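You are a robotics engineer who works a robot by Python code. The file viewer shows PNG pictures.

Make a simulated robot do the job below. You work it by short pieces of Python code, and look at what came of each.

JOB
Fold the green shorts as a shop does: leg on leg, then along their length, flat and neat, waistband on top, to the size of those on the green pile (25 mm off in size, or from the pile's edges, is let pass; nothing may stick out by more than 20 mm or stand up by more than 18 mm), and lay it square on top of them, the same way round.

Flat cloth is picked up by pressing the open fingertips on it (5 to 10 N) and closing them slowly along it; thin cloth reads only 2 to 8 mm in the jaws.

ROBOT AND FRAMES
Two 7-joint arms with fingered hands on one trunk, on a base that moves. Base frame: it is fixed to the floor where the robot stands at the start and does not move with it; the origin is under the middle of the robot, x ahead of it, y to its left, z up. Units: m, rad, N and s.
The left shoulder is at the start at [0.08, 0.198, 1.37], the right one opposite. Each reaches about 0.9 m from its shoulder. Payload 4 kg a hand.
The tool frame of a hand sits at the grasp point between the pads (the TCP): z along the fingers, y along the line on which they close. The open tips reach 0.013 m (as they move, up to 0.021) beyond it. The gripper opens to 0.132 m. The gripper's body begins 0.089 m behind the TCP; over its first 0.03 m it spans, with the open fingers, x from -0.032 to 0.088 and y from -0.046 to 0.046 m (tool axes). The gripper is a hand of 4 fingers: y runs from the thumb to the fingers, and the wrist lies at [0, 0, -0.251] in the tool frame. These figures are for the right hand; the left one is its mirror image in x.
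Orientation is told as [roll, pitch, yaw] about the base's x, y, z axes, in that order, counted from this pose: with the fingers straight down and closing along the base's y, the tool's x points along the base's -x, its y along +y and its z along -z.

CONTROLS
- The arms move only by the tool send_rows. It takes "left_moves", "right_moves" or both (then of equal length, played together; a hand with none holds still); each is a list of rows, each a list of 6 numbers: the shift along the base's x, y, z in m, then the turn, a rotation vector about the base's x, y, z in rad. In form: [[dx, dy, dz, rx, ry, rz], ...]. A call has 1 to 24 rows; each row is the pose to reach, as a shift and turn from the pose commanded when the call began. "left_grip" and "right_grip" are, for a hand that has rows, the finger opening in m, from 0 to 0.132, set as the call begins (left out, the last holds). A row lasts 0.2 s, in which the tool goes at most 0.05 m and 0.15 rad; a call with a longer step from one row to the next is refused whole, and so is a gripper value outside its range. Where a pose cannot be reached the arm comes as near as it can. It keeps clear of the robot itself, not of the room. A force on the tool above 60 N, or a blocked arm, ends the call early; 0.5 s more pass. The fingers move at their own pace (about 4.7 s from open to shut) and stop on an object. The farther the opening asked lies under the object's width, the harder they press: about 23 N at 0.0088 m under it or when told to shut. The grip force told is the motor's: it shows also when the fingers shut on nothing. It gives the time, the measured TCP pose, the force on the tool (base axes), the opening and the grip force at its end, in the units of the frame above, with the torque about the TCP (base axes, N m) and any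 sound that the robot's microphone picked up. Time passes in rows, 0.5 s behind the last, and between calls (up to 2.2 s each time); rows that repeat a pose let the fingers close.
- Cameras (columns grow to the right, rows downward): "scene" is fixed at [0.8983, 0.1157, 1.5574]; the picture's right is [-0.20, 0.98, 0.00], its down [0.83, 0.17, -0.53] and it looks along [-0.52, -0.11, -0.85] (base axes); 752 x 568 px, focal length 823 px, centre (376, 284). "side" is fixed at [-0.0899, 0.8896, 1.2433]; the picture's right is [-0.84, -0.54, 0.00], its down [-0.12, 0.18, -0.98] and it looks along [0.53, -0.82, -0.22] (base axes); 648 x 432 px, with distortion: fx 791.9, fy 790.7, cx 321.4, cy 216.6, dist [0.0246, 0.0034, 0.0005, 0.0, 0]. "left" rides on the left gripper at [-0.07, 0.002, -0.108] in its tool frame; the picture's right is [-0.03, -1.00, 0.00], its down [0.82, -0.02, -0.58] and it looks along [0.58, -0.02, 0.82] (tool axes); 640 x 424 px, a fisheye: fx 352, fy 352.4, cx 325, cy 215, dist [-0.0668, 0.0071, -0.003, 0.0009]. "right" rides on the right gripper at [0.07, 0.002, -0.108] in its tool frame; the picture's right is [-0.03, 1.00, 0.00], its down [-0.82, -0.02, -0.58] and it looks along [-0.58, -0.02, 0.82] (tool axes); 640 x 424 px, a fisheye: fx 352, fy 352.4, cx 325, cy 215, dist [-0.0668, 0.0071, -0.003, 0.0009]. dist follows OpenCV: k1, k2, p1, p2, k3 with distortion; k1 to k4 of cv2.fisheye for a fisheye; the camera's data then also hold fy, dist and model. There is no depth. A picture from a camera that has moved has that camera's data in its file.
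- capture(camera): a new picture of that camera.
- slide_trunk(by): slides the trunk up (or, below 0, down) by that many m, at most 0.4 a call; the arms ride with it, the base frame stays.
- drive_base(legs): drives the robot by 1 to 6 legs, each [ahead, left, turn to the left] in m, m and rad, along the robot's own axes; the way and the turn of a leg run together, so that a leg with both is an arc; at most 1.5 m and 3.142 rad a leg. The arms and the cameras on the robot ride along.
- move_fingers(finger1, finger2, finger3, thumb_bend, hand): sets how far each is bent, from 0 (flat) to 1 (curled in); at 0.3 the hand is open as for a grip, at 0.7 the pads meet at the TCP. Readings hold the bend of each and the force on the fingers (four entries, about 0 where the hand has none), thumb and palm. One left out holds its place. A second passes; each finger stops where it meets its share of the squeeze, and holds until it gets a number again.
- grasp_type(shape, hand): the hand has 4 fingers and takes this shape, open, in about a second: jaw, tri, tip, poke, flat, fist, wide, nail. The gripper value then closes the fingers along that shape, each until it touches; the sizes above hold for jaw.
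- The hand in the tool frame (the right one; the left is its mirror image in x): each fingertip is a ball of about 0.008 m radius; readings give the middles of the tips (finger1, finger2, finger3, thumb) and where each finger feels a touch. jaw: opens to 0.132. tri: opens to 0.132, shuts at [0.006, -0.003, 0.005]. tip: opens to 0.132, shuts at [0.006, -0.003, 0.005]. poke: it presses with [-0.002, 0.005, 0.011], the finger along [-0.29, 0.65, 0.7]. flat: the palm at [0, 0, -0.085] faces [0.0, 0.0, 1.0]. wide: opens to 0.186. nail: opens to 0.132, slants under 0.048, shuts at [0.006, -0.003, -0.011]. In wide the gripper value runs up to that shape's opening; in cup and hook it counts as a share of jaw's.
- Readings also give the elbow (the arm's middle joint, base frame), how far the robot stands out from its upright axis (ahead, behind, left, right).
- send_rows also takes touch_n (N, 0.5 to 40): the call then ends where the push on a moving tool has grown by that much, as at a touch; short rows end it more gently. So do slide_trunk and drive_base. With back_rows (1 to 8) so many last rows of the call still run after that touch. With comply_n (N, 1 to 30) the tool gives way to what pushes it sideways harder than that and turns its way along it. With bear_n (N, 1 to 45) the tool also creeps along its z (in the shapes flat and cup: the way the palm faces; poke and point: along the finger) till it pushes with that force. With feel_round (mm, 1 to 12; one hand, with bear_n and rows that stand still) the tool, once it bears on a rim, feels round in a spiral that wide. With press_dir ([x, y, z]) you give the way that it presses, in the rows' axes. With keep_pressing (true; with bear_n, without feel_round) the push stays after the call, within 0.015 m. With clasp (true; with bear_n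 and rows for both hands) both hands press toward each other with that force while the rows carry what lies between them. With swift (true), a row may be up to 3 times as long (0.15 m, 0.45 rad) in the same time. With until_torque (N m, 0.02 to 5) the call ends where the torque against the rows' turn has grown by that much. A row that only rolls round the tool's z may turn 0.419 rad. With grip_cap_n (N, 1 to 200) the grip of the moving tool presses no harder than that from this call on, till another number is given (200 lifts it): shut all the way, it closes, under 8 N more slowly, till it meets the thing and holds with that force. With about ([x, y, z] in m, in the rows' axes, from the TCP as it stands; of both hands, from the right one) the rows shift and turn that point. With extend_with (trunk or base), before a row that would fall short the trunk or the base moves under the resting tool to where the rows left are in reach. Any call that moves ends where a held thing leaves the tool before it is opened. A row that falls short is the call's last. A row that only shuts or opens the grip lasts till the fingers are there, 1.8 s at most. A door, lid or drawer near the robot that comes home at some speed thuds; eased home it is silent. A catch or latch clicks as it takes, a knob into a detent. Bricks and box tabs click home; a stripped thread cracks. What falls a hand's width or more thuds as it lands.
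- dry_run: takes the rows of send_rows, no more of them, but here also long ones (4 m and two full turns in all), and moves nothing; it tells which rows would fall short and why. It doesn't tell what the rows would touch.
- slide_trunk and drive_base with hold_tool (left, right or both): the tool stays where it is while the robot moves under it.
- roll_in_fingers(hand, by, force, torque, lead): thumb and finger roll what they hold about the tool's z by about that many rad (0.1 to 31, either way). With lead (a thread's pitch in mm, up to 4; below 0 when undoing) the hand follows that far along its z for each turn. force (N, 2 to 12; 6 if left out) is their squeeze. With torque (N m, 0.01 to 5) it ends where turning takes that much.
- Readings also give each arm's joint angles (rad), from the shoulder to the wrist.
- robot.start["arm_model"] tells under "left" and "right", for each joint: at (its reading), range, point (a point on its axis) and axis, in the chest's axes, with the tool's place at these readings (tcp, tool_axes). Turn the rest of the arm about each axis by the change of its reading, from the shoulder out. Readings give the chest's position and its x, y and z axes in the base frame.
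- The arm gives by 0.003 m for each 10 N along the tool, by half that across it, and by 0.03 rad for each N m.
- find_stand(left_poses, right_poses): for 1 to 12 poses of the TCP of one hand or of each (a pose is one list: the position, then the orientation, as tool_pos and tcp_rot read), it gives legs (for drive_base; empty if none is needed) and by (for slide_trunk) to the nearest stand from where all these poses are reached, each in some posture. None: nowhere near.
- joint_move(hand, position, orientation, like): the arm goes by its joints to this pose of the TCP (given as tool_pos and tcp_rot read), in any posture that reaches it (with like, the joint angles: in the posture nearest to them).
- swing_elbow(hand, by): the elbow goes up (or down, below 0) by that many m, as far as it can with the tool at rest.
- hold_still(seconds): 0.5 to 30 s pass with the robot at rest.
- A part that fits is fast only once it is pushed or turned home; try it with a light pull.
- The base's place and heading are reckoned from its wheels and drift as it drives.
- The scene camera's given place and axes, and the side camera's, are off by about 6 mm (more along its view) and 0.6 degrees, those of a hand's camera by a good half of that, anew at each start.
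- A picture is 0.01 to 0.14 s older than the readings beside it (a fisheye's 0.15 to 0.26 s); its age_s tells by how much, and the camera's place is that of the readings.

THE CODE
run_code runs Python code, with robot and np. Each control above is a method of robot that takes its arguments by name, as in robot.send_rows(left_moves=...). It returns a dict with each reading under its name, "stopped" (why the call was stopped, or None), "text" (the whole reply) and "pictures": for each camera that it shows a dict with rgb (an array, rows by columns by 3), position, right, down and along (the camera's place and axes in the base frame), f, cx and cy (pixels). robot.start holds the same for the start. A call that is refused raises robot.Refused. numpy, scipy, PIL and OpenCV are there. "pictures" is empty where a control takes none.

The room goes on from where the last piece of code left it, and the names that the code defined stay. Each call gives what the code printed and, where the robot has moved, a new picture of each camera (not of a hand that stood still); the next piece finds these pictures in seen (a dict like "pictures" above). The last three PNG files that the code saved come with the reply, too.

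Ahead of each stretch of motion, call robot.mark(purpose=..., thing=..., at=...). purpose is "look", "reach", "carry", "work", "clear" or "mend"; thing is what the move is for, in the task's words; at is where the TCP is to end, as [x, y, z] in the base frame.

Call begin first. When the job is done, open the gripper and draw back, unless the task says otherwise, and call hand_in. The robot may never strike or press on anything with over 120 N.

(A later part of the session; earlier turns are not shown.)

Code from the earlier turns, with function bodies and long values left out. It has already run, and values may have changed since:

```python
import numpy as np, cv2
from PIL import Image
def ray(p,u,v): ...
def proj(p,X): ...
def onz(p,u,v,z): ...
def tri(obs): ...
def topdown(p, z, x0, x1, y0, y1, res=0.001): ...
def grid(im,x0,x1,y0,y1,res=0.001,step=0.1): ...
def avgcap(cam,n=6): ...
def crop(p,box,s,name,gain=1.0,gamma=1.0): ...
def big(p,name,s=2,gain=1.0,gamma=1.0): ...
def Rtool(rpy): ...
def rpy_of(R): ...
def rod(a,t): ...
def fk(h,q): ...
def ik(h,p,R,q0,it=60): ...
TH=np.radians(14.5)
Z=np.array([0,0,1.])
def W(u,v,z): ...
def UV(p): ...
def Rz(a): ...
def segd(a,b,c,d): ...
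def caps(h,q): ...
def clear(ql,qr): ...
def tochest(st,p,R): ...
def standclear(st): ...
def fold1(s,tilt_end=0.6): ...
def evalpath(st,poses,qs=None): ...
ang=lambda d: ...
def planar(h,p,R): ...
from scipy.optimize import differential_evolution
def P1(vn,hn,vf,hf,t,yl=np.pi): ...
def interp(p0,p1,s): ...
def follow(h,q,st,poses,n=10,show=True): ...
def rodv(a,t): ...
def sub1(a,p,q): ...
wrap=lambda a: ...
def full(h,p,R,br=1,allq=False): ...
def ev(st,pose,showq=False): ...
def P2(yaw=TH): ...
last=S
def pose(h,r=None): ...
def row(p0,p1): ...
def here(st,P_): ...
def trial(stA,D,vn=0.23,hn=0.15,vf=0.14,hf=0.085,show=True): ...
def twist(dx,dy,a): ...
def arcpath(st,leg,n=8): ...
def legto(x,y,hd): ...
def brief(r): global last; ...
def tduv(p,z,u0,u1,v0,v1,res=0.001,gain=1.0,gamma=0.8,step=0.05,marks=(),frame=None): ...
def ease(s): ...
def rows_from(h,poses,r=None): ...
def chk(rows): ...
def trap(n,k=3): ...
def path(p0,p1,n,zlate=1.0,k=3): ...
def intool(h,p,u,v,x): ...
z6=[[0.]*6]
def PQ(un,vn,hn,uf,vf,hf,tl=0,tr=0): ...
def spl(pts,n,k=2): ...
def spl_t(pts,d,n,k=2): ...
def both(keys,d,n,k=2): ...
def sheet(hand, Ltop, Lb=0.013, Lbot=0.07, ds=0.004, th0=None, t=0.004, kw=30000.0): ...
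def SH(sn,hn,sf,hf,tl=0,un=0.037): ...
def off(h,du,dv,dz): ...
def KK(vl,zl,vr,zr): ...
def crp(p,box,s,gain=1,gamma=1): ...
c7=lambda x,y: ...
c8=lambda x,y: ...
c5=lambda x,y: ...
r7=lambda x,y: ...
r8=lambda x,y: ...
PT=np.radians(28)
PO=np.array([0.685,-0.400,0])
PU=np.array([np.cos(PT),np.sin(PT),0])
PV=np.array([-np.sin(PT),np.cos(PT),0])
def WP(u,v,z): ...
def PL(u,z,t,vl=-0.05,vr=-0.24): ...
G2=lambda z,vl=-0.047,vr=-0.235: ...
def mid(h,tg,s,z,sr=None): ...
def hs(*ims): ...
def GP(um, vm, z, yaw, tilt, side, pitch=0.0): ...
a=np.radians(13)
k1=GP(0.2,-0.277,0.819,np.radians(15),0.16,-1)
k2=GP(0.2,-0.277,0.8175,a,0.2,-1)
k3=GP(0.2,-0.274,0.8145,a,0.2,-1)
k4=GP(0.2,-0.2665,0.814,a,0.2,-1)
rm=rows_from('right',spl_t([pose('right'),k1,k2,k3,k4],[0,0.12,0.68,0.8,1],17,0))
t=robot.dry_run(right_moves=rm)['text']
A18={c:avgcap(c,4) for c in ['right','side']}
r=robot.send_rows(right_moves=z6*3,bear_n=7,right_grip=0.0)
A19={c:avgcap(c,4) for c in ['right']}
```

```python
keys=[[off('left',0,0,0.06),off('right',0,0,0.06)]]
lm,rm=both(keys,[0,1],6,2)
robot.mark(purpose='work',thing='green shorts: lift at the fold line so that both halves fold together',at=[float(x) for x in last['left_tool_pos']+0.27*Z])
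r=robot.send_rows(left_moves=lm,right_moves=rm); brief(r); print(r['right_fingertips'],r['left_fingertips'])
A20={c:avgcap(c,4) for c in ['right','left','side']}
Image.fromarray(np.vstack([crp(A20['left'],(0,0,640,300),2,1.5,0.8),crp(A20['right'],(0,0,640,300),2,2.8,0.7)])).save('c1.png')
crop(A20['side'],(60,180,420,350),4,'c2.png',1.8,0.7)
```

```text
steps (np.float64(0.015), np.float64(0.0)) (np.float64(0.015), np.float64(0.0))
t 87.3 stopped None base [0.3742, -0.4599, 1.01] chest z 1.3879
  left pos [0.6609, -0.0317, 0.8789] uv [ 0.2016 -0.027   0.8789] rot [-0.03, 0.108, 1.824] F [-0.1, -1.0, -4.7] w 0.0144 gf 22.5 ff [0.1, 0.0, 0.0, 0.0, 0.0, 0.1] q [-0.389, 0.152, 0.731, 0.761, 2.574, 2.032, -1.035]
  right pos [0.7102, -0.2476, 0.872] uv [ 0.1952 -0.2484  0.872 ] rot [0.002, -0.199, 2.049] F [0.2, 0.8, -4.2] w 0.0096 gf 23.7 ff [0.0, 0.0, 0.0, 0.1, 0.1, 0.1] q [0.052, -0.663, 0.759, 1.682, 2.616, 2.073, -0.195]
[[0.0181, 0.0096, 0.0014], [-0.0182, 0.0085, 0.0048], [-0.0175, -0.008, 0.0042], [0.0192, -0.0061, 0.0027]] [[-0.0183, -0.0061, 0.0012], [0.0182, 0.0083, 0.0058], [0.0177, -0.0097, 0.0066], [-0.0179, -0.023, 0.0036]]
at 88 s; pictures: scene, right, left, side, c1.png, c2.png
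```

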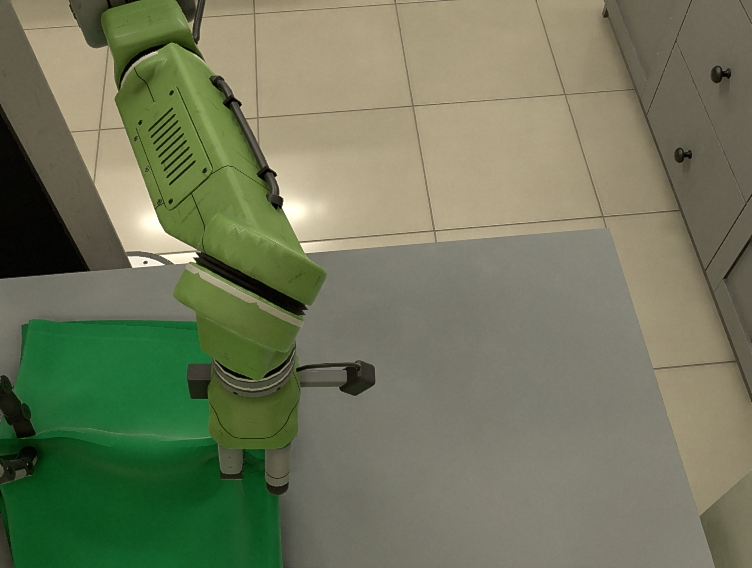

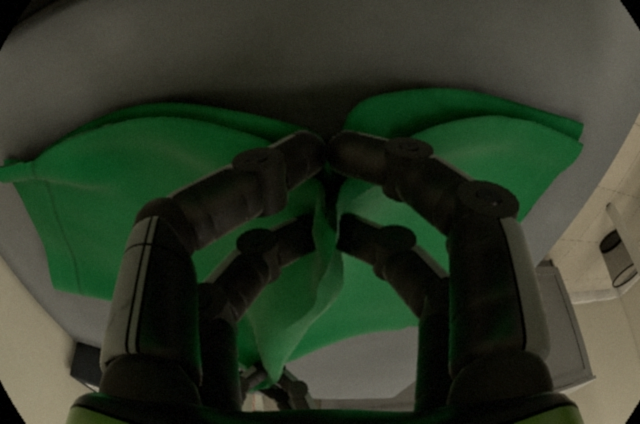

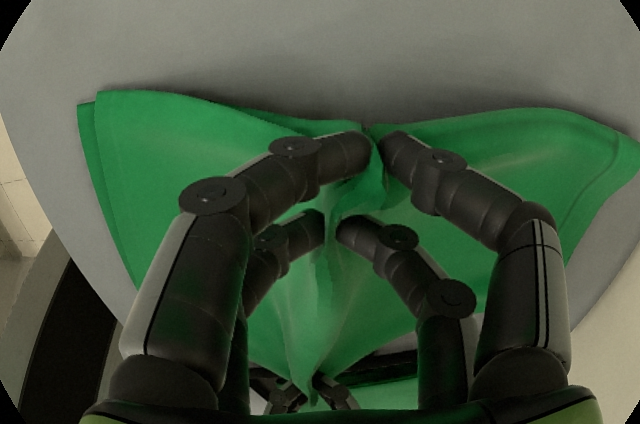

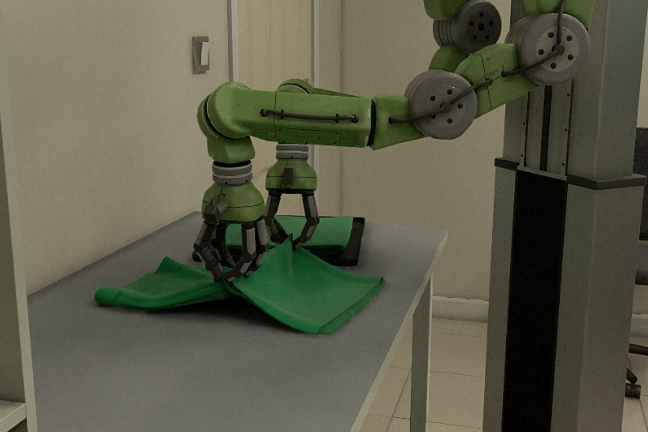

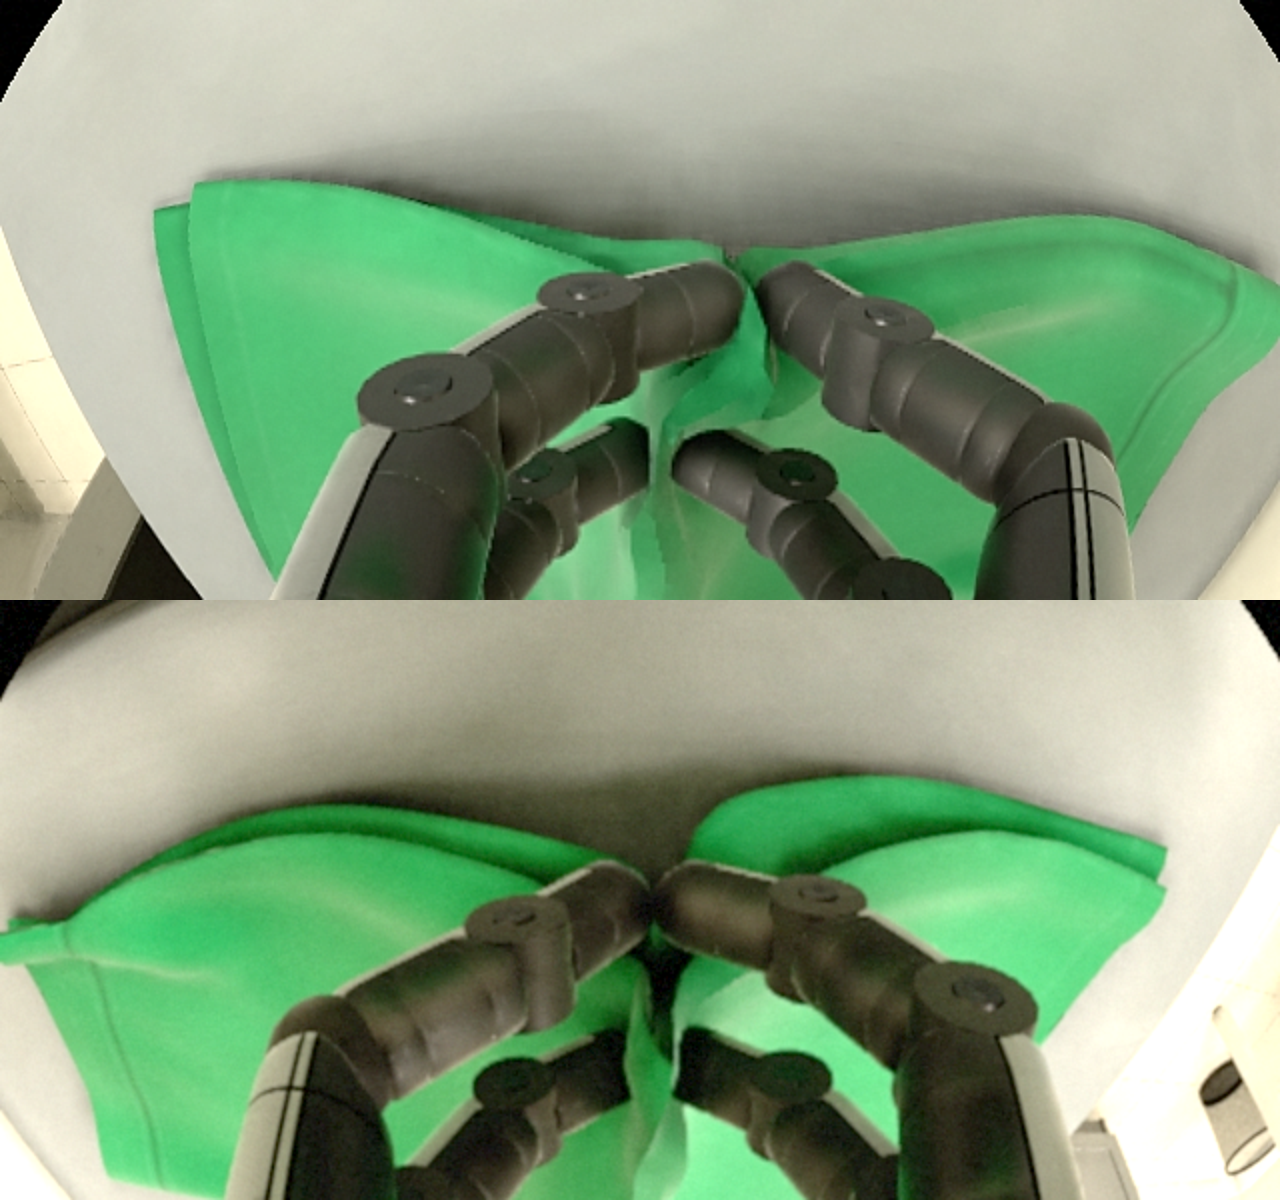

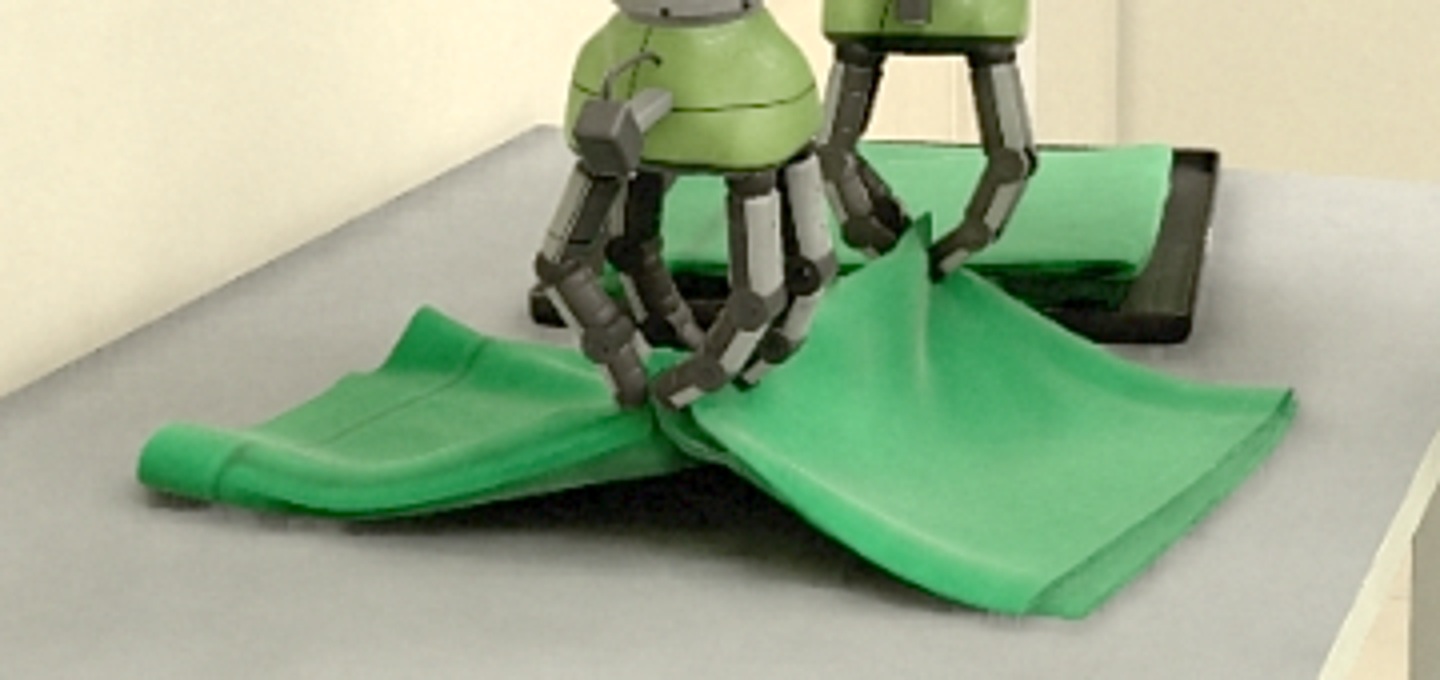

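```python
pl,Rl=pose('left'); pr,Rr=pose('right')
def tipsW(h): p,R=pose(h); return np.array(last[h+'_fingertips'])@R.T+p
tl_=tipsW('left'); tr_=tipsW('right')
print('L outer',UV((tl_[0]+tl_[3])/2),'L inner',UV((tl_[1]+tl_[2])/2),'R inner',UV((tr_[1]+tr_[2])/2),'R outer',UV((tr_[0]+tr_[3])/2))
# bar frame: u along the shorts, origin on the fold line at the centre-fold edge
def BAR(o,yaw,t,span=0.2215,rt=0.15,ry=np.radians(8),ly=np.radians(8)):
    Y=Rz(yaw); u=Y[:,0]; v=Y[:,1]; T=rod(v,-t)
    RL_=T@Y@Rz(ly)@rod(np.array([1.,0,0]),-0.11)@Rtool([0,0,np.pi/2]); RR_=T@Y@Rz(ry)@rod(np.array([1.,0,0]),rt)@Rtool([0,0,np.pi/2])
    return [(o-0.028*v+T@(-0.004*u),RL_),(o-(0.028+span)*v+T@(-0.004*u),RR_)]
def LAY(u,z,t): return BAR(WP(u,0,z),PT,t)
stB=np.array([0.3742,-0.4599,1.01,1.388])
def move(stA_,stB_,poses):
    o=[]
    for p,R in poses:
        pc,Rc=tochest(stA_,p,R); o.append((Rz(stB_[2])@pc+np.array([stB_[0],stB_[1],stB_[3]]),Rz(stB_[2])@Rc))
    return o
def mk3(x):
    ub,vb,phi,z,t0,t1=x
    st=np.array([*WP(ub,vb,0)[:2],PT+phi,z])
    return st,[LAY(0.30,1.115,t0),LAY(0.25,1.0,t1),LAY(0.12,0.90,0.5),LAY(0.03,0.86,0.5),LAY(-0.03,0.87,0.5)]
for wphi in (0.0,0.08):
    def cost3(x,verbose=False):
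        st,L=mk3(x); rs=np.array([ev(st,p,verbose) for p in L]); sc=standclear(st)
        if verbose: print(st,np.degrees(st[2]),'\n',rs,np.array(sc))
        return -min(rs[:,:2].min()*0.4,rs[:,2].min()+0.02,rs[:,3].min(),min(sc))-wphi*x[2]
    r_=differential_evolution(cost3,[(-0.6,-0.2),(-0.45,0.1),(-0.4,0.6),(1.33,1.42),(0,0.8),(0,0.8)],maxiter=45,popsize=8,seed=1,polish=False)
    print(r_.x,r_.fun); cost3(r_.x,True)
    st,L=mk3(r_.x); b=stB.copy(); b[3]=st[3]; print('lift end',[UV(p) for p,R in move(st,b,L[0])])
```

```text
L outer [ 0.2162 -0.0092  0.875 ] L inner [ 0.2024 -0.0455  0.8747] R inner [ 0.1909 -0.2305  0.8711] R outer [ 0.1975 -0.2662  0.8663]
[-0.514  -0.1725 -0.0103  1.3307  0.7137  0.4886] -0.0455796015387282
[-0.03  0.7   0.54  0.83  2.75  1.6  -0.32] [-0.16  0.78  0.57  0.66  2.75  1.55 -0.5 ]
[-0.03  0.57  0.57  0.76  2.73  1.67 -0.34] [-0.16  0.66  0.57  0.59  2.75  1.61 -0.51]
[-0.05 -0.02  0.67  1.25  2.73  1.65 -0.32] [-0.2   0.02  0.73  1.11  2.71  1.63 -0.47]
[-0.06 -0.31  0.62  1.55  2.74  1.6  -0.29] [-0.25 -0.31  0.76  1.37  2.71  1.59 -0.41]
[-0.08 -0.5   0.63  1.77  2.71  1.65 -0.29] [-0.29 -0.53  0.82  1.57  2.67  1.63 -0.38]
[ 0.3122 -0.7936  0.4783  1.3307] 27.407383294151114 
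 [[0.1145 0.117  0.1346 0.3034]
 [0.1265 0.1149 0.1346 0.2727]
 [0.1347 0.1488 0.1346 0.1713]
 [0.1226 0.1517 0.1346 0.1418]
 [0.1468 0.1927 0.1346 0.1413]] [0.3033 0.0456]
lift end [array([0.3002, 0.2972, 1.1124]), array([0.4539, 0.1377, 1.1124])]
[-0.5067 -0.0987  0.3105  1.3301  0.768   0.6435] -0.05144087004026254
[-0.49  1.06  0.35  0.38  2.79  1.18 -0.04] [ 0.36  0.46  0.61  1.17  2.75  1.82 -0.76]
[-0.5   0.8   0.39  0.54  2.79  1.24 -0.05] [ 0.36  0.31  0.46  1.34  2.76  1.8  -0.76]
[-0.54  0.22  0.7   0.83  2.71  1.46 -0.08] [ 0.37 -0.11  0.52  1.59  2.73  1.86 -0.8 ]
[-0.59 -0.16  0.82  1.1   2.69  1.46 -0.03] [ 0.39 -0.33  0.35  1.91  2.78  1.77 -0.78]
[-0.64 -0.37  0.86  1.34  2.63  1.55 -0.02] [ 0.42 -0.53  0.39  2.08  2.79  1.77 -0.81]
[ 0.284  -0.7251  0.7992  1.3301] 45.7923000607674 
 [[0.0668 0.1116 0.1346 0.2516]
 [0.075  0.0951 0.1346 0.1943]
 [0.1481 0.111  0.1346 0.1435]
 [0.1751 0.0665 0.1346 0.1241]
 [0.234  0.0733 0.1346 0.1341]] [0.2639 0.0284]
lift end [array([0.5113, 0.041 , 1.1122]), array([ 0.6069, -0.1588,  1.1122])]
at 88 s; pictures: none, as the robot has not moved
```

```python
def BAR(o,yaw,t,span=0.2215,rt=-0.04,lt=0.03,ry=np.radians(6),ly=np.radians(10)):
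    Y=Rz(yaw); u=Y[:,0]; v=Y[:,1]; T=rod(v,-t)
    RL_=T@Y@Rz(ly)@rod(np.array([1.,0,0]),lt)@Rtool([0,0,np.pi/2]); RR_=T@Y@Rz(ry)@rod(np.array([1.,0,0]),rt)@Rtool([0,0,np.pi/2])
    return [(o-0.028*v+T@(-0.004*u),RL_),(o-(0.028+span)*v+T@(-0.004*u),RR_)]
def mk3(x):
    ub,vb,phi,t0,t1=x
    st=np.array([*WP(ub,vb,0)[:2],PT+phi,1.388])
    return st,[LAY(0.30,1.115,t0),LAY(0.25,1.0,t1),LAY(0.12,0.90,0.5),LAY(0.03,0.86,0.5),LAY(-0.03,0.87,0.5),LAY(0.26,0.86,0.0),LAY(0.02,0.86,0.0)]
for wphi in (0.0,0.05):
    def cost3(x,verbose=False):
        st,L=mk3(x); rs=np.array([ev(st,p,verbose) for p in L[:5]]); sc=standclear(st)
        if verbose: print(st,np.degrees(st[2]),'\n',rs,np.array(sc),np.round([ev(st,p) for p in L[5:]],2))
        return -min(rs[:,:2].min()*0.4,rs[:,2].min()+0.02,rs[:,3].min(),min(sc))-wphi*x[2]
    r_=differential_evolution(cost3,[(-0.6,-0.2),(-0.45,0.1),(-0.4,0.6),(0.2,0.7),(0.2,0.7)],maxiter=45,popsize=8,seed=1,polish=False)
    print(r_.x,r_.fun); cost3(r_.x,True)
for uo,vo,dy,t in [(0.26,0.0,0.3,0.5),(0.28,0,0.3,0.5),(0.26,0,0.4,0.6),(0.3,0.0,0.35,0.4),(0.3,0.0,0.35,0.6)]:
    print(uo,dy,t,np.round(ev(stB,BAR(W(uo,vo,1.11),TH+dy,t),True),3))
```

```text
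[-0.5316 -0.1054 -0.0288  0.6982  0.6143] -0.06828032024529576
[-0.18  0.79  0.71  0.22  2.61  1.24  0.09] [-0.14  0.79  0.7   0.23  2.68  1.21 -0.29]
[-0.19  0.55  0.76  0.28  2.63  1.17  0.14] [-0.15  0.54  0.7   0.38  2.69  1.19 -0.27]
[-0.25 -0.01  0.95  0.64  2.6   1.32  0.13] [-0.17  0.    0.86  0.75  2.65  1.33 -0.3 ]
[-0.31 -0.37  1.03  0.88  2.57  1.29  0.21] [-0.21 -0.35  0.93  1.    2.64  1.29 -0.24]
[-0.37 -0.62  1.12  1.09  2.52  1.35  0.25] [-0.24 -0.6   1.    1.21  2.61  1.34 -0.23]
[ 0.2651 -0.7426  0.4599  1.388 ] 26.349232806956948 
 [[0.1755 0.1731 0.0841 0.3903]
 [0.1966 0.1719 0.0841 0.3435]
 [0.2655 0.2138 0.0841 0.2591]
 [0.2911 0.2212 0.0841 0.2298]
 [0.3372 0.2533 0.0841 0.2291]] [0.3357 0.0683] [[-0.6  -0.61  0.08  0.35]
 [ 0.3   0.31  0.08  0.29]]
[-0.5311 -0.104  -0.0311  0.6911  0.6046] -0.06576951970555402
[-0.18  0.8   0.7   0.22  2.61  1.25  0.09] [-0.14  0.8   0.69  0.23  2.68  1.22 -0.29]
[-0.19  0.55  0.76  0.27  2.63  1.18  0.14] [-0.15  0.55  0.69  0.38  2.69  1.2  -0.27]
[-0.25 -0.01  0.95  0.64  2.59  1.32  0.13] [-0.17  0.    0.87  0.75  2.65  1.33 -0.3 ]
[-0.31 -0.37  1.04  0.88  2.57  1.29  0.22] [-0.21 -0.31  0.82  1.11  2.63  1.33 -0.27]
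[-0.38 -0.62  1.12  1.09  2.52  1.35  0.26] [-0.24 -0.6   1.    1.22  2.61  1.34 -0.23]
[ 0.2649 -0.7412  0.4576  1.388 ] 26.219225476404922 
 [[0.1741 0.1694 0.0841 0.3913]
 [0.1947 0.1683 0.0841 0.3449]
 [0.2672 0.2123 0.0841 0.2591]
 [0.2933 0.2196 0.0841 0.2191]
 [0.3397 0.2512 0.0841 0.2291]] [0.3358 0.0683] [[-0.6  -0.61  0.08  0.35]
 [ 0.3   0.31  0.08  0.29]]
[-0.52 -0.07  1.22  1.03  2.38  2.08 -0.48] [-0.01 -0.59  1.26  1.69  1.94  2.44 -0.71]
0.26 0.3 0.5 [0.417 0.397 0.084 0.259]
[-0.53  0.    1.2   0.93  2.4   2.02 -0.44] [ 0.04 -0.53  1.23  1.64  1.97  2.42 -0.74]
0.28 0.3 0.5 [0.407 0.419 0.084 0.259]
[-0.55 -0.14  1.2   1.12  2.37  1.95 -0.3 ] [ 0.04 -0.61  1.22  1.71  2.17  2.17 -0.63]
0.26 0.4 0.6 [0.408 0.418 0.084 0.254]
[-0.54  0.18  1.24  0.61  2.39  2.02 -0.38] [ 0.13 -0.39  1.3   1.4   2.    2.51 -0.89]
0.3 0.35 0.4 [0.413 0.313 0.084 0.278]
[-0.56 -0.01  1.2   0.92  2.45  1.84 -0.28] [ 0.09 -0.52  1.19  1.64  2.17  2.17 -0.64]
0.3 0.35 0.6 [0.406 0.401 0.084 0.254]
at 88 s; pictures: none, as the robot has not moved
```

```python
def PRESS(ul,vl,ur,vr,t=0.25):
    R=rod(PV,-t)@Rtool([0,0,PT+np.pi/2]); return [(WP(ul,vl,0.855),R),(WP(ur,vr,0.855),R)]
def mk3(x):
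    ub,vb,phi,t0,t1=x
    st=np.array([*WP(ub,vb,0)[:2],PT+phi,1.388])
    return st,[LAY(0.30,1.115,t0),LAY(0.25,1.0,t1),LAY(0.12,0.90,0.5),LAY(0.03,0.86,0.5),LAY(-0.03,0.87,0.5),PRESS(0.255,-0.015,0.255,-0.19),PRESS(0.01,-0.03,0.01,-0.25)]
def cost3(x,verbose=False):
    st,L=mk3(x); rs=np.array([ev(st,p,verbose) for p in L]); sc=standclear(st)
    if verbose: print(st,np.degrees(st[2]),'\n',rs,np.array(sc))
    return -min(rs[:,:2].min()*0.5,rs[:,2].min()+0.03,rs[:,3].min(),min(sc)+0.01)
for seed in (1,2):
    r_=differential_evolution(cost3,[(-0.6,-0.2),(-0.3,0.25),(-0.6,0.4),(0.2,0.7),(0.2,0.7)],maxiter=45,popsize=8,seed=seed,polish=False)
    print(r_.x,r_.fun); cost3(r_.x,True)
```

```text
[-0.4171  0.0087 -0.1236  0.6744  0.5371] -0.036516950122623126
[-0.34  0.25  1.17  0.52  2.35  1.6   0.15] [-0.04  0.31  0.84  0.92  2.65  1.67 -0.68]
[-0.36  0.08  1.18  0.46  2.42  1.51  0.25] [-0.04  0.16  0.76  0.98  2.66  1.62 -0.66]
[-0.51 -0.39  1.18  0.83  2.39  1.47  0.44] [-0.01 -0.26  0.67  1.39  2.71  1.53 -0.66]
[-0.68 -0.66  1.22  0.95  2.34  1.43  0.66] [ 0.03 -0.43  0.42  1.73  2.77  1.44 -0.67]
[-0.83 -0.76  1.11  1.23  2.24  1.59  0.72] [ 0.08 -0.59  0.38  1.94  2.79  1.45 -0.72]
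[-0.27  0.61  0.53  0.16  2.68  1.27  0.08] [-0.14  0.67  0.38  0.29  2.78  1.28 -0.34]
[-0.59 -0.55  1.18  0.95  2.47  1.67  0.22] [ 0.05 -0.53  0.88  1.33  2.65  1.73 -0.7 ]
[ 0.3127 -0.5881  0.3651  1.388 ] 20.91732237253973 
 [[0.3887 0.2108 0.0841 0.3127]
 [0.3946 0.1965 0.0841 0.269 ]
 [0.3946 0.1506 0.0836 0.2056]
 [0.4162 0.0832 0.0821 0.187 ]
 [0.3576 0.0731 0.0804 0.197 ]
 [0.1142 0.073  0.055  0.3233]
 [0.3891 0.2107 0.0969 0.2182]] [0.258  0.0279]
[-0.4177  0.009  -0.1199  0.4331  0.2333] -0.036565418983173364
[-0.31  0.56  0.99  0.35  2.36  1.84  0.  ] [-0.04  0.54  0.95  0.44  2.57  1.8  -0.74]
[-0.31  0.47  0.91  0.3   2.46  1.8   0.04] [-0.04  0.45  0.94  0.29  2.58  1.74 -0.71]
[-0.52 -0.41  1.26  0.73  2.4   1.43  0.47] [-0.   -0.26  0.67  1.39  2.71  1.53 -0.66]
[-0.68 -0.65  1.22  0.95  2.34  1.43  0.66] [ 0.04 -0.43  0.42  1.73  2.77  1.44 -0.67]
[-0.84 -0.76  1.11  1.23  2.24  1.59  0.72] [ 0.08 -0.59  0.38  1.94  2.79  1.45 -0.72]
[-0.27  0.63  0.51  0.17  2.68  1.27  0.08] [-0.13  0.67  0.38  0.29  2.78  1.28 -0.34]
[-0.59 -0.54  1.18  0.95  2.47  1.67  0.22] [ 0.05 -0.53  0.88  1.33  2.65  1.73 -0.7 ]
[ 0.3119 -0.5882  0.3688  1.388 ] 21.128072998129337 
 [[0.297  0.2771 0.0841 0.3642]
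 [0.2616 0.2591 0.0841 0.3569]
 [0.3944 0.1499 0.0836 0.2056]
 [0.4157 0.0832 0.082  0.187 ]
 [0.3582 0.0731 0.0803 0.197 ]
 [0.1079 0.0733 0.055  0.3233]
 [0.3888 0.2103 0.0968 0.2182]] [0.2582 0.0286]
at 88 s; pictures: none, as the robot has not moved
```

```python
for C in ([0.28,-0.64,np.radians(22),1.388],[0.275,-0.67,np.radians(24),1.388]):
    L=mk3([0,0,0,0.55,0.5])[1]; print(np.round([ev(np.array(C),p) for p in L[:5]],2).tolist(),np.round(standclear(np.array(C)),3))
keys=[BAR(W(0.208,0.0,0.95),TH+0.02,0.1,rt=0.08,lt=-0.04),BAR(W(0.235,0.0,1.04),TH+0.13,0.32),BAR(W(0.28,0.0,1.115),TH+0.3,0.5)]
lm,rm=both(keys,[0,0.28,0.64,1],13,2)
P0=pose('left')[0]; Q0=pose('right')[0]
print('span',np.round([np.linalg.norm(P0+a[:3]-Q0-b[:3]) for a,b in zip(lm,rm)],4),np.linalg.norm(P0-Q0))
t=robot.dry_run(left_moves=lm,right_moves=rm)['text']; print(t)
if t.startswith('every'):
    r=robot.send_rows(left_moves=lm,right_moves=rm); brief(r); print(r['right_fingertips'],r['left_fingertips'])
```

```text
[[0.25, 0.21, 0.08, 0.37], [0.27, 0.18, 0.08, 0.32], [0.38, 0.16, 0.08, 0.23], [0.4, 0.14, 0.08, 0.2], [0.4, 0.14, 0.08, 0.21]] [0.302 0.047]
[[0.2, 0.2, 0.08, 0.38], [0.23, 0.19, 0.08, 0.33], [0.35, 0.18, 0.08, 0.23], [0.39, 0.16, 0.08, 0.21], [0.42, 0.18, 0.08, 0.21]] [0.311 0.049]
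steps (np.float64(0.0245), np.float64(0.0711)) (np.float64(0.0297), np.float64(0.0753))
span [0.2215 0.2214 0.2214 0.2215 0.2215 0.2215 0.2215 0.2215 0.2214 0.2213
 0.2212 0.2214 0.2215] 0.22156468581432376
every row is in reach
left fingertips at the last pose, as now bent (base frame): [[0.734, 0.006, 1.114], [0.75, -0.028, 1.105], [0.762, -0.018, 1.112], [0.745, 0.017, 1.12]]
right fingertips at the last pose, as now bent (base frame): [[0.863, -0.219, 1.108], [0.843, -0.19, 1.103], [0.855, -0.18, 1.112], [0.874, -0.212, 1.116]]
t 90.8 stopped None base [0.3742, -0.4599, 1.01] chest z 1.3879
  left pos [0.7421, -0.0117, 1.1129] uv [ 0.2852 -0.028   1.1129] rot [-0.492, 0.056, 2.293] F [-3.0, -1.5, -5.2] w 0.014 gf 22.5 ff [0.1, 0.0, 0.1, 0.0, 0.1, 0.1] q [-0.522, 0.084, 1.016, 1.129, 2.327, 2.157, -0.527]
  right pos [0.859, -0.2007, 1.1127] uv [ 0.351  -0.2402  1.1127] rot [-0.497, 0.089, 2.197] F [0.0, 2.8, -2.7] w 0.0096 gf 23.1 ff [0.0, 0.0, 0.0, 0.1, 0.1, 0.1] q [0.028, -0.614, 1.372, 1.56, 2.009, 2.36, -0.679]
[[0.0181, 0.0096, 0.0014], [-0.0183, 0.0076, 0.0045], [-0.018, -0.0085, 0.0051], [0.0192, -0.0061, 0.0027]] [[-0.0183, -0.0061, 0.0012], [0.0185, 0.0069, 0.0062], [0.0177, -0.0097, 0.0066], [-0.0186, -0.0232, 0.0031]]
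at 91 s; pictures: scene, right, left, side
```

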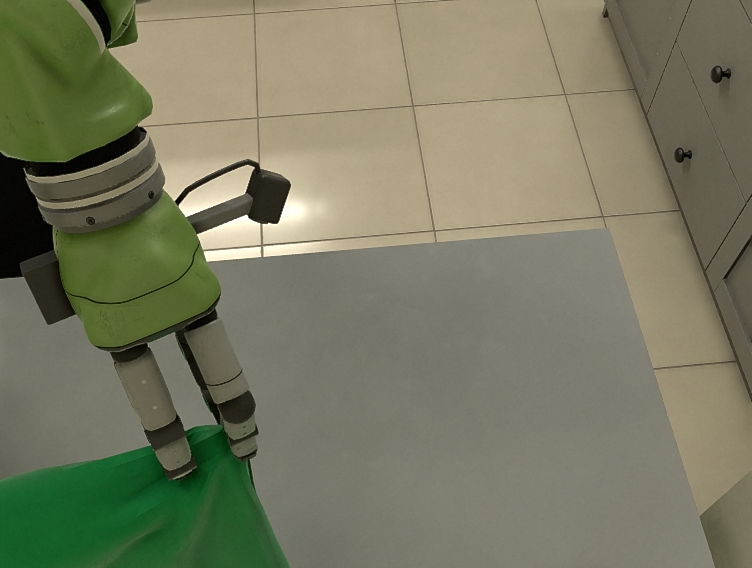

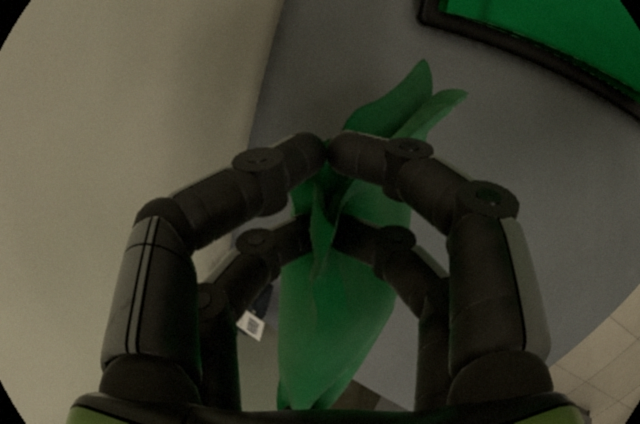

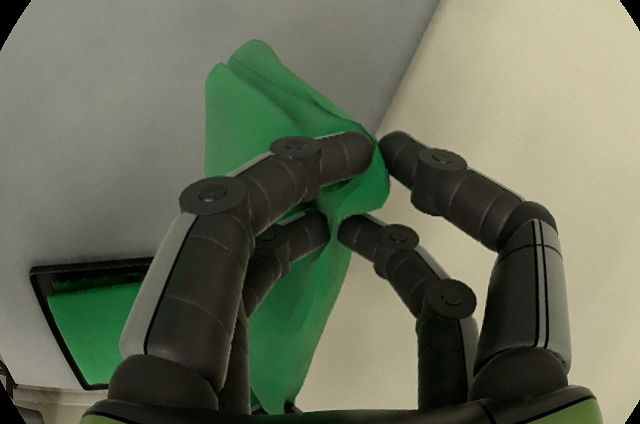

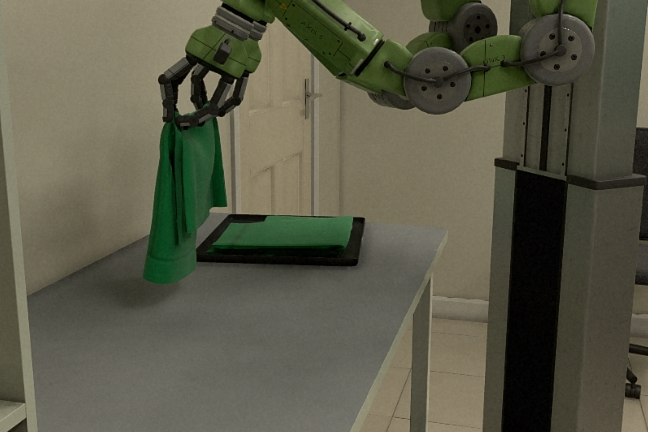

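```python
A21={c:avgcap(c,6) for c in ['right','left','side','scene']}
crop(A21['side'],(110,70,290,310),5,'c1.png',2.2,0.7)
Image.fromarray(np.hstack([crp(A21['left'],(150,10,450,424),3,1.5,0.8),crp(A21['right'],(230,10,500,424),3,2.8,0.7)])).save('c2.png')
crop(A21['scene'],(0,380,320,568),4,'c3.png',1.5,0.8)
```

```text
at 95 s; pictures: c1.png, c2.png, c3.png
```

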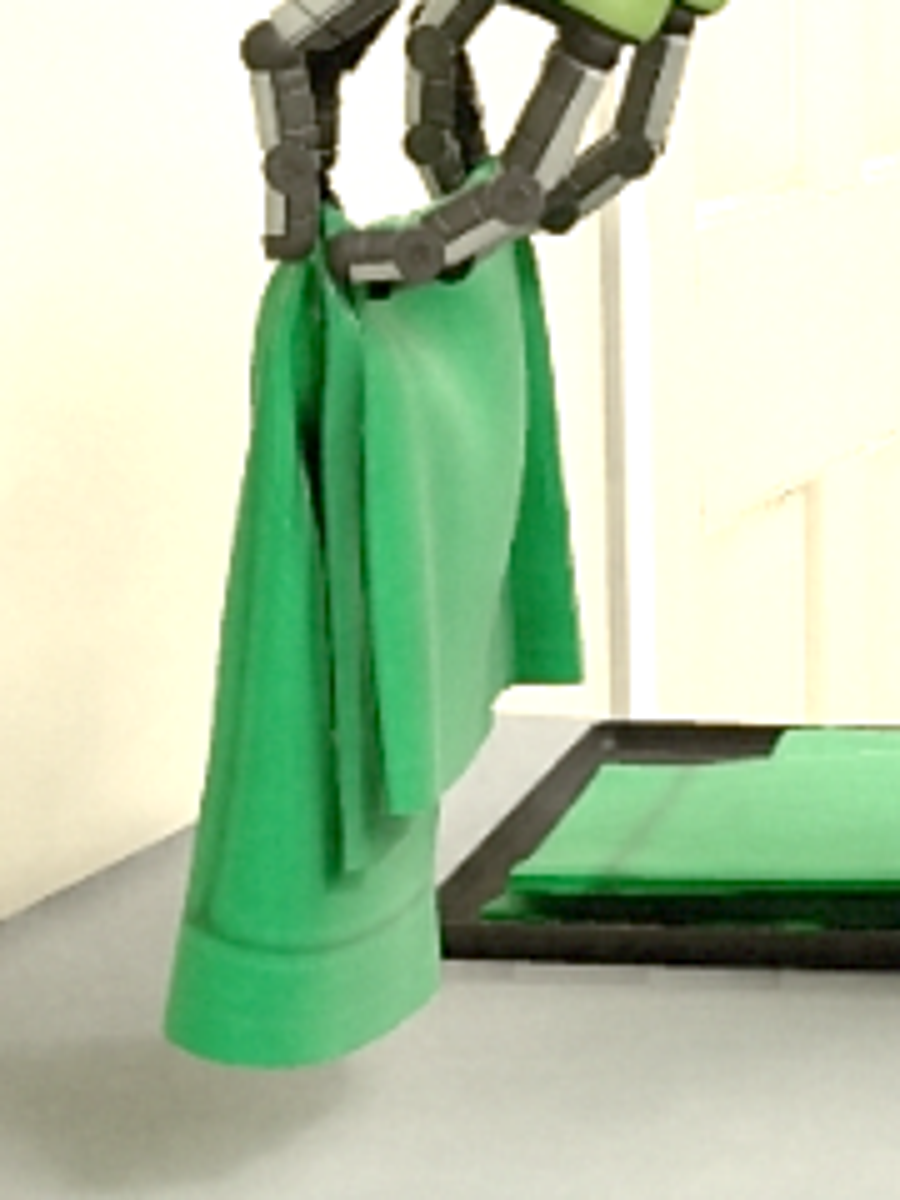

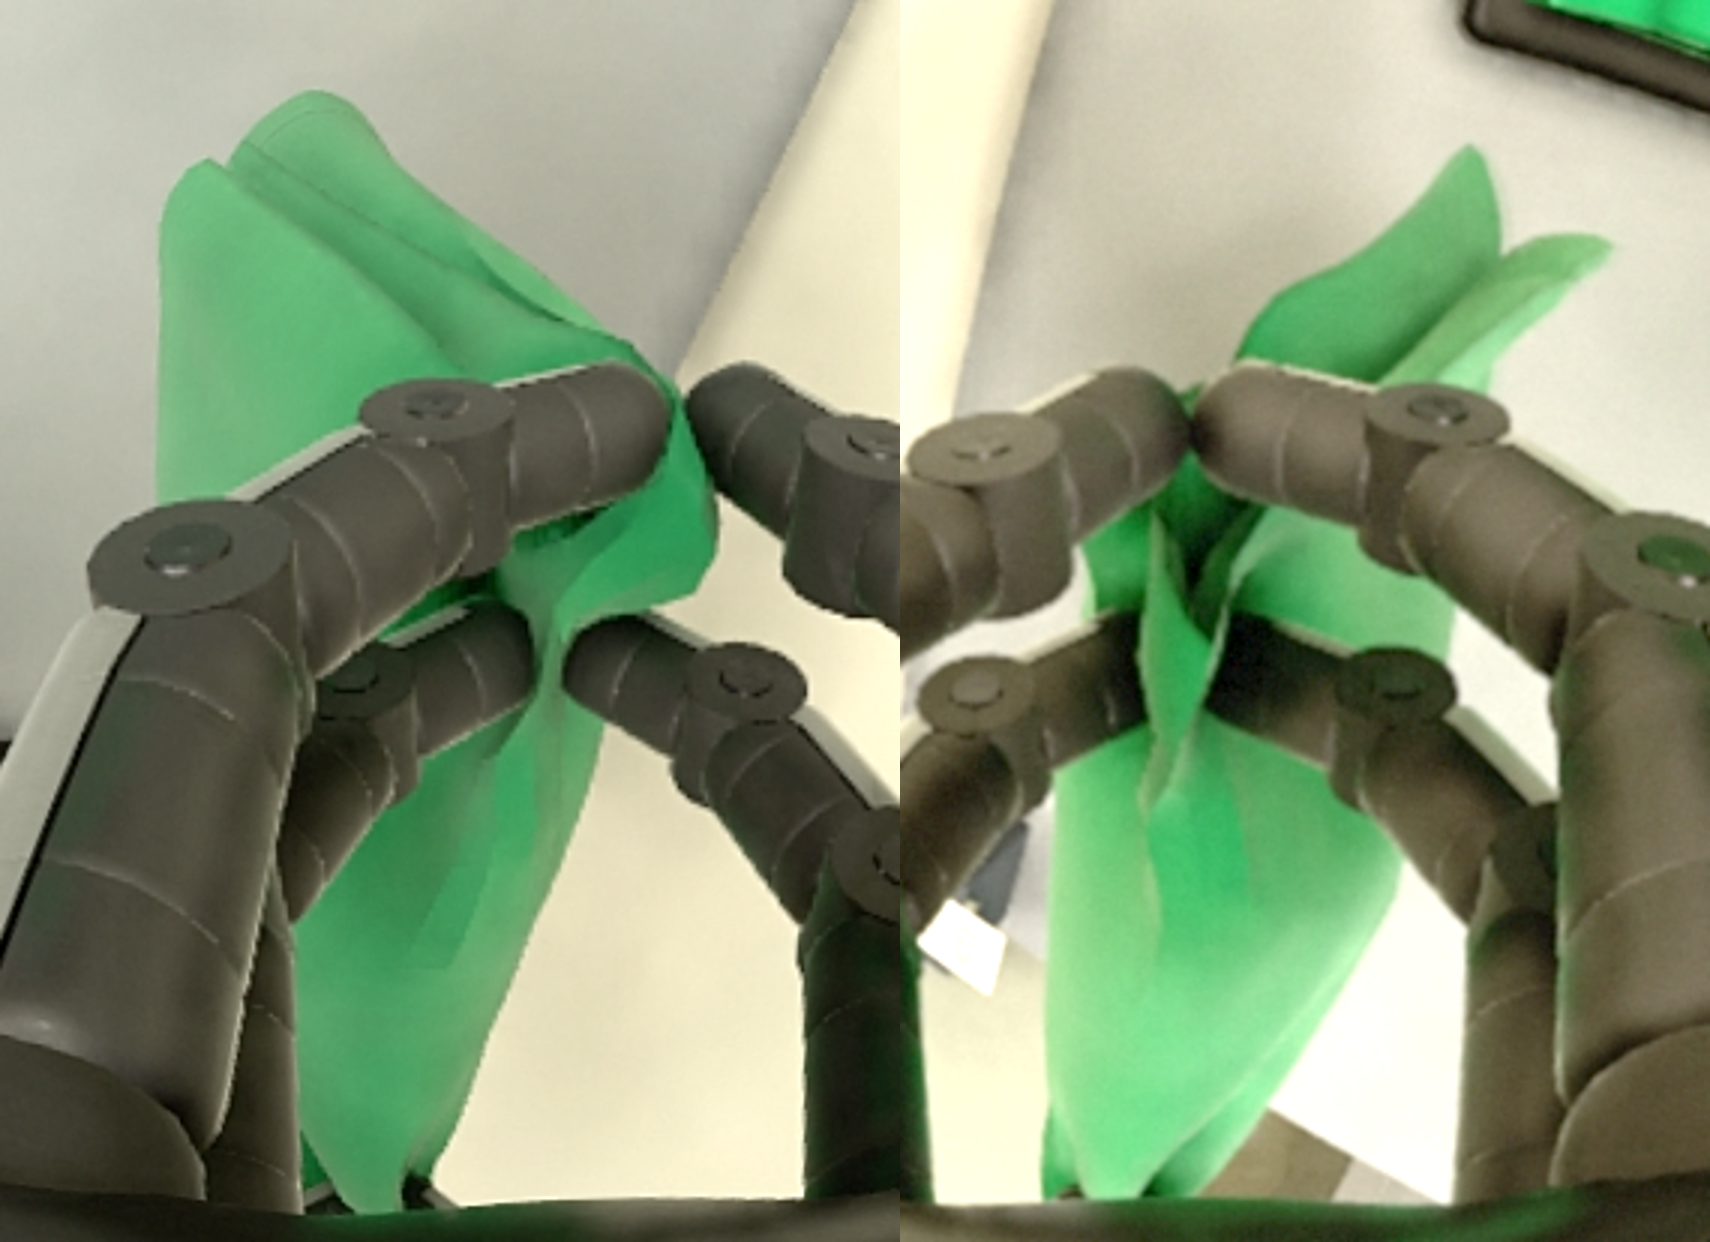

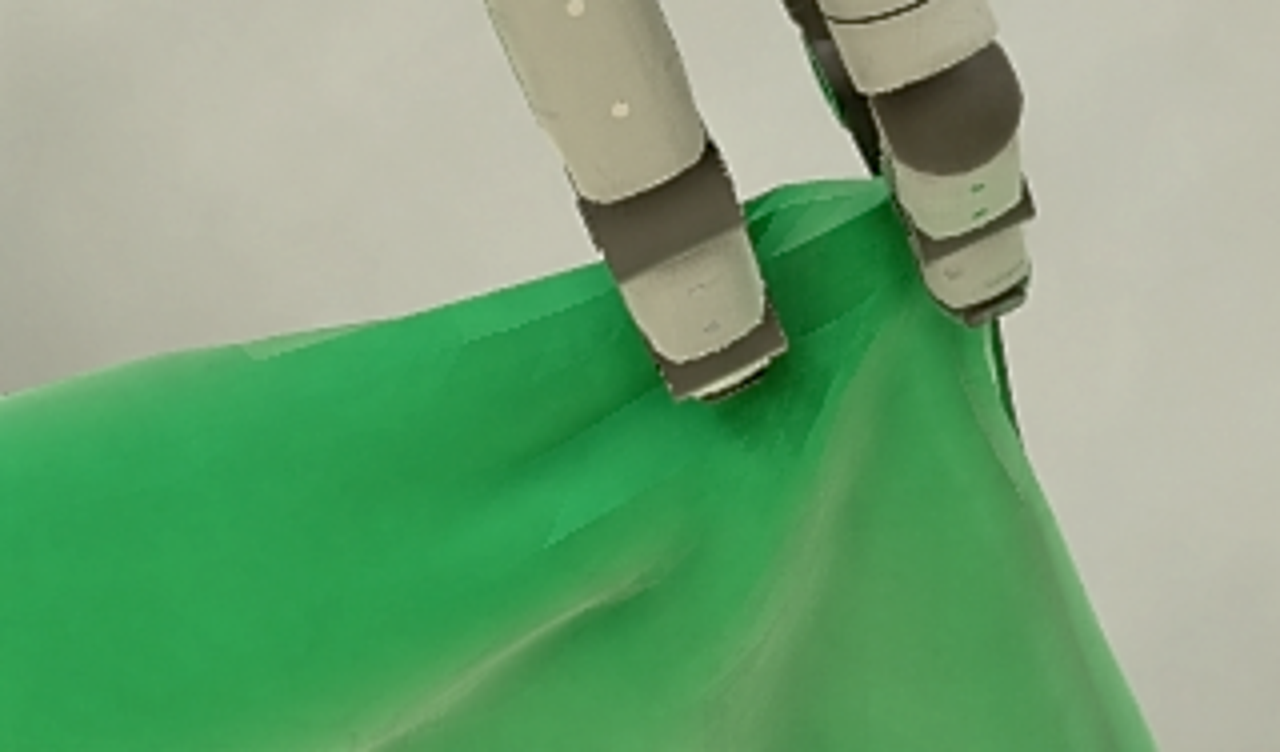

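```python
X,e=tri([(A21['side'],110+270/5,70+1066/5),(A21['left'],150+318/3,10+92/3)]); print('waistband bottom',X,e)
X,e=tri([(A21['side'],110+580/5,70+682/5),(A21['right'],230+(1610-900)/3,10+245/3)]); print('L hem outer',X,UV(X),e)
cur=[pose('left'),pose('right')]; stB=np.array([0.3742,-0.4599,1.01,1.388])
def UP(p): d=np.array(p)-PO; return np.array([d@PU,d@PV,d[2]])
for C in ([0.278,-0.655,23],[0.29,-0.60,27],[0.295,-0.58,24],[0.285,-0.62,28],[0.30,-0.56,22]):
    C=np.array([C[0],C[1],np.radians(C[2]),1.388]); L=mk3([0,0,0,0.5,0.5])[1]
    leg=legto(*C[:3]); cl=np.array([standclear(s) for s in arcpath(stB,leg)]).min(0)
    print(C,np.round([ev(C,p)[:2] for p in L],2).tolist(),'clear',cl,'hands',[UP(p).round(2) for p,R in move(stB,C,cur)])
```

```text
waistband bottom [0.763  0.0327 0.875 ] [0.0064, 0.0064]
L hem outer [ 0.8495 -0.235   0.9387] [ 0.3332 -0.2711  0.9387] [0.0002, 0.0002]
[ 0.278  -0.655   0.4014  1.388 ] [[0.2, 0.2], [0.27, 0.18], [0.37, 0.18], [0.4, 0.14], [0.41, 0.16], [-0.1, -0.15], [0.33, 0.22]] clear [0.0711 0.0267] hands [array([ 0.09, -0.16,  1.11]), array([-0.03, -0.35,  1.11])]
[ 0.29   -0.6     0.4712  1.388 ] [[0.19, 0.26], [0.27, 0.2], [0.4, 0.14], [0.4, 0.09], [0.41, 0.06], [-0.08, 0.06], [0.36, 0.21]] clear [0.0711 0.0459] hands [array([ 0.13, -0.07,  1.11]), array([ 0.03, -0.27,  1.11])]
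[ 0.295  -0.58    0.4189  1.388 ] [[0.25, 0.25], [0.31, 0.18], [0.41, 0.13], [0.4, 0.06], [0.42, 0.04], [0.0, 0.07], [0.37, 0.2]] clear [0.0711 0.0483] hands [array([ 0.14, -0.09,  1.11]), array([ 0.03, -0.28,  1.11])]
[ 0.285  -0.62    0.4887  1.388 ] [[0.17, 0.25], [0.23, 0.19], [0.39, 0.15], [0.41, 0.1], [0.41, 0.09], [-0.13, 0.03], [0.34, 0.22]] clear [0.0711 0.0409] hands [array([ 0.12, -0.08,  1.11]), array([ 0.02, -0.28,  1.11])]
[ 0.3   -0.56   0.384  1.388] [[0.28, 0.26], [0.32, 0.19], [0.4, 0.11], [0.4, 0.04], [0.42, 0.02], [0.06, 0.08], [0.39, 0.19]] clear [0.0711 0.0524] hands [array([ 0.15, -0.09,  1.11]), array([ 0.03, -0.28,  1.11])]
at 95 s; pictures: none, as the robot has not moved
```

```python
C=np.array([0.287,-0.607,np.radians(25),1.388]); leg=legto(*C[:3]); print(leg)
robot.mark(purpose='carry',thing='folded green shorts to the green pile',at=[float(x) for x in WP(0.02,-0.028,0.86)])
r=robot.drive_base(legs=[leg]); brief(r); print(r['right_fingertips'],r['left_fingertips'])
```

```text
[-0.16497309724830167, -0.05330528180329705, -0.5736676870014177]
t 97.2 stopped None base [0.2878, -0.6082, 0.437] chest z 1.3879
  left pos [0.8401, -0.4282, 1.1134] uv [ 0.2758 -0.4558  1.1134] rot [-0.494, 0.054, 1.726] F [-1.6, -0.4, -6.9] w 0.014 gf 22.9 ff [0.0, 0.1, 0.1, 0.0, 0.0, 0.1] q [-0.522, 0.082, 1.018, 1.131, 2.327, 2.157, -0.527]
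  right pos [0.8368, -0.6497, 1.1135] uv [ 0.2171 -0.6694  1.1135] rot [-0.499, 0.087, 1.63] F [2.5, 2.3, -1.2] w 0.0096 gf 22.9 ff [0.1, 0.1, 0.0, 0.0, 0.1, 0.0] q [0.026, -0.616, 1.372, 1.562, 2.007, 2.361, -0.677]
[[0.0181, 0.0096, 0.0014], [-0.0183, 0.0076, 0.0045], [-0.0178, -0.0092, 0.0034], [0.0192, -0.0061, 0.0027]] [[-0.0183, -0.0061, 0.0012], [0.0185, 0.0069, 0.0062], [0.0177, -0.0097, 0.0066], [-0.0186, -0.0232, 0.0031]]
at 97 s; pictures: scene, right, left, side
```

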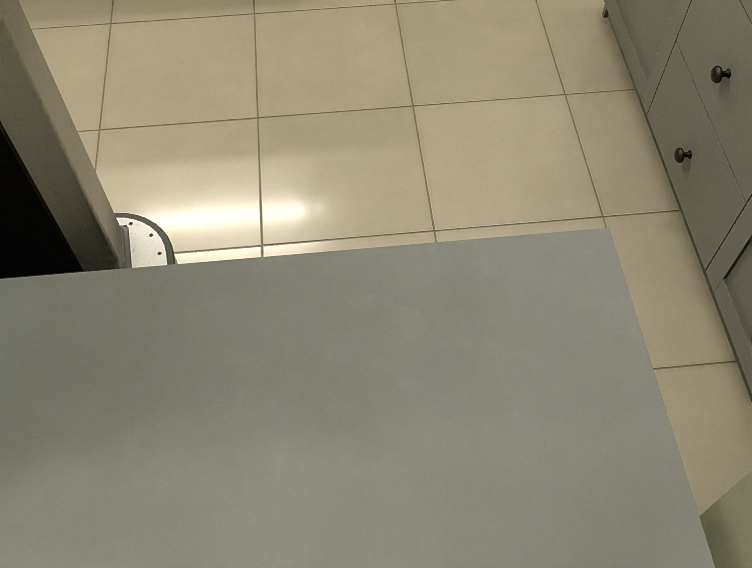

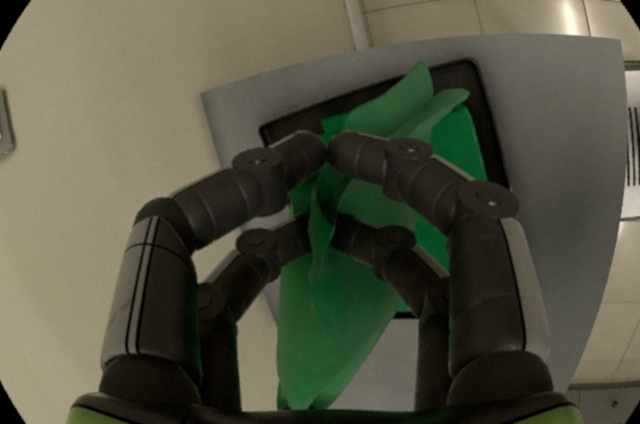

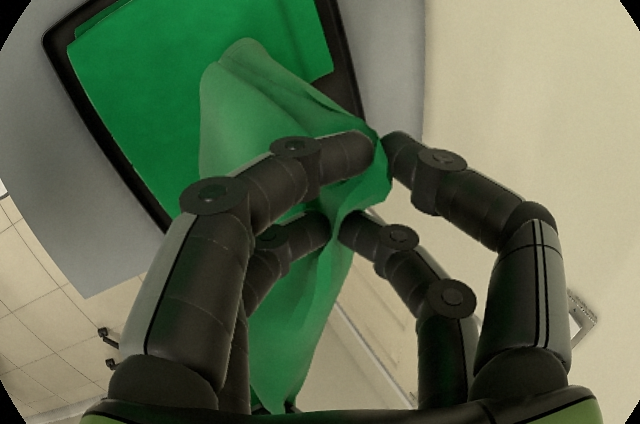

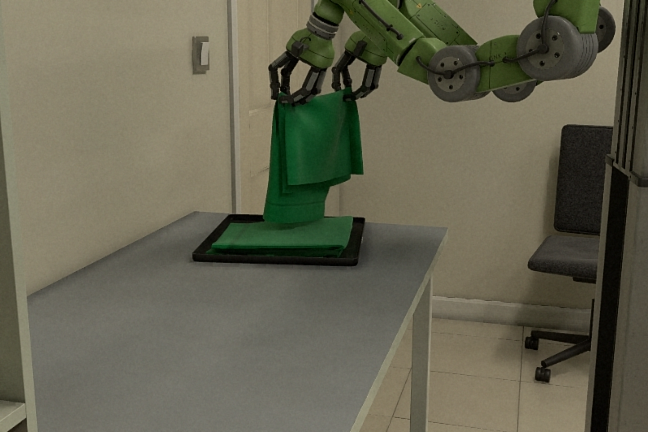

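```python
A22={c:avgcap(c,6) for c in ['right','left','side']}
PF=(PO,PU,PV)
hs(tduv(A22['left'],0.832,-0.08,0.36,-0.38,0.06,0.0006,1.3,frame=PF),tduv(A22['right'],0.828,-0.08,0.36,-0.38,0.06,0.0006,2.0,frame=PF)).save('c1.png')
crop(A22['side'],(180,70,400,275),5,'c2.png',2.0,0.7)
```

```text
at 100 s; pictures: c1.png, c2.png
```

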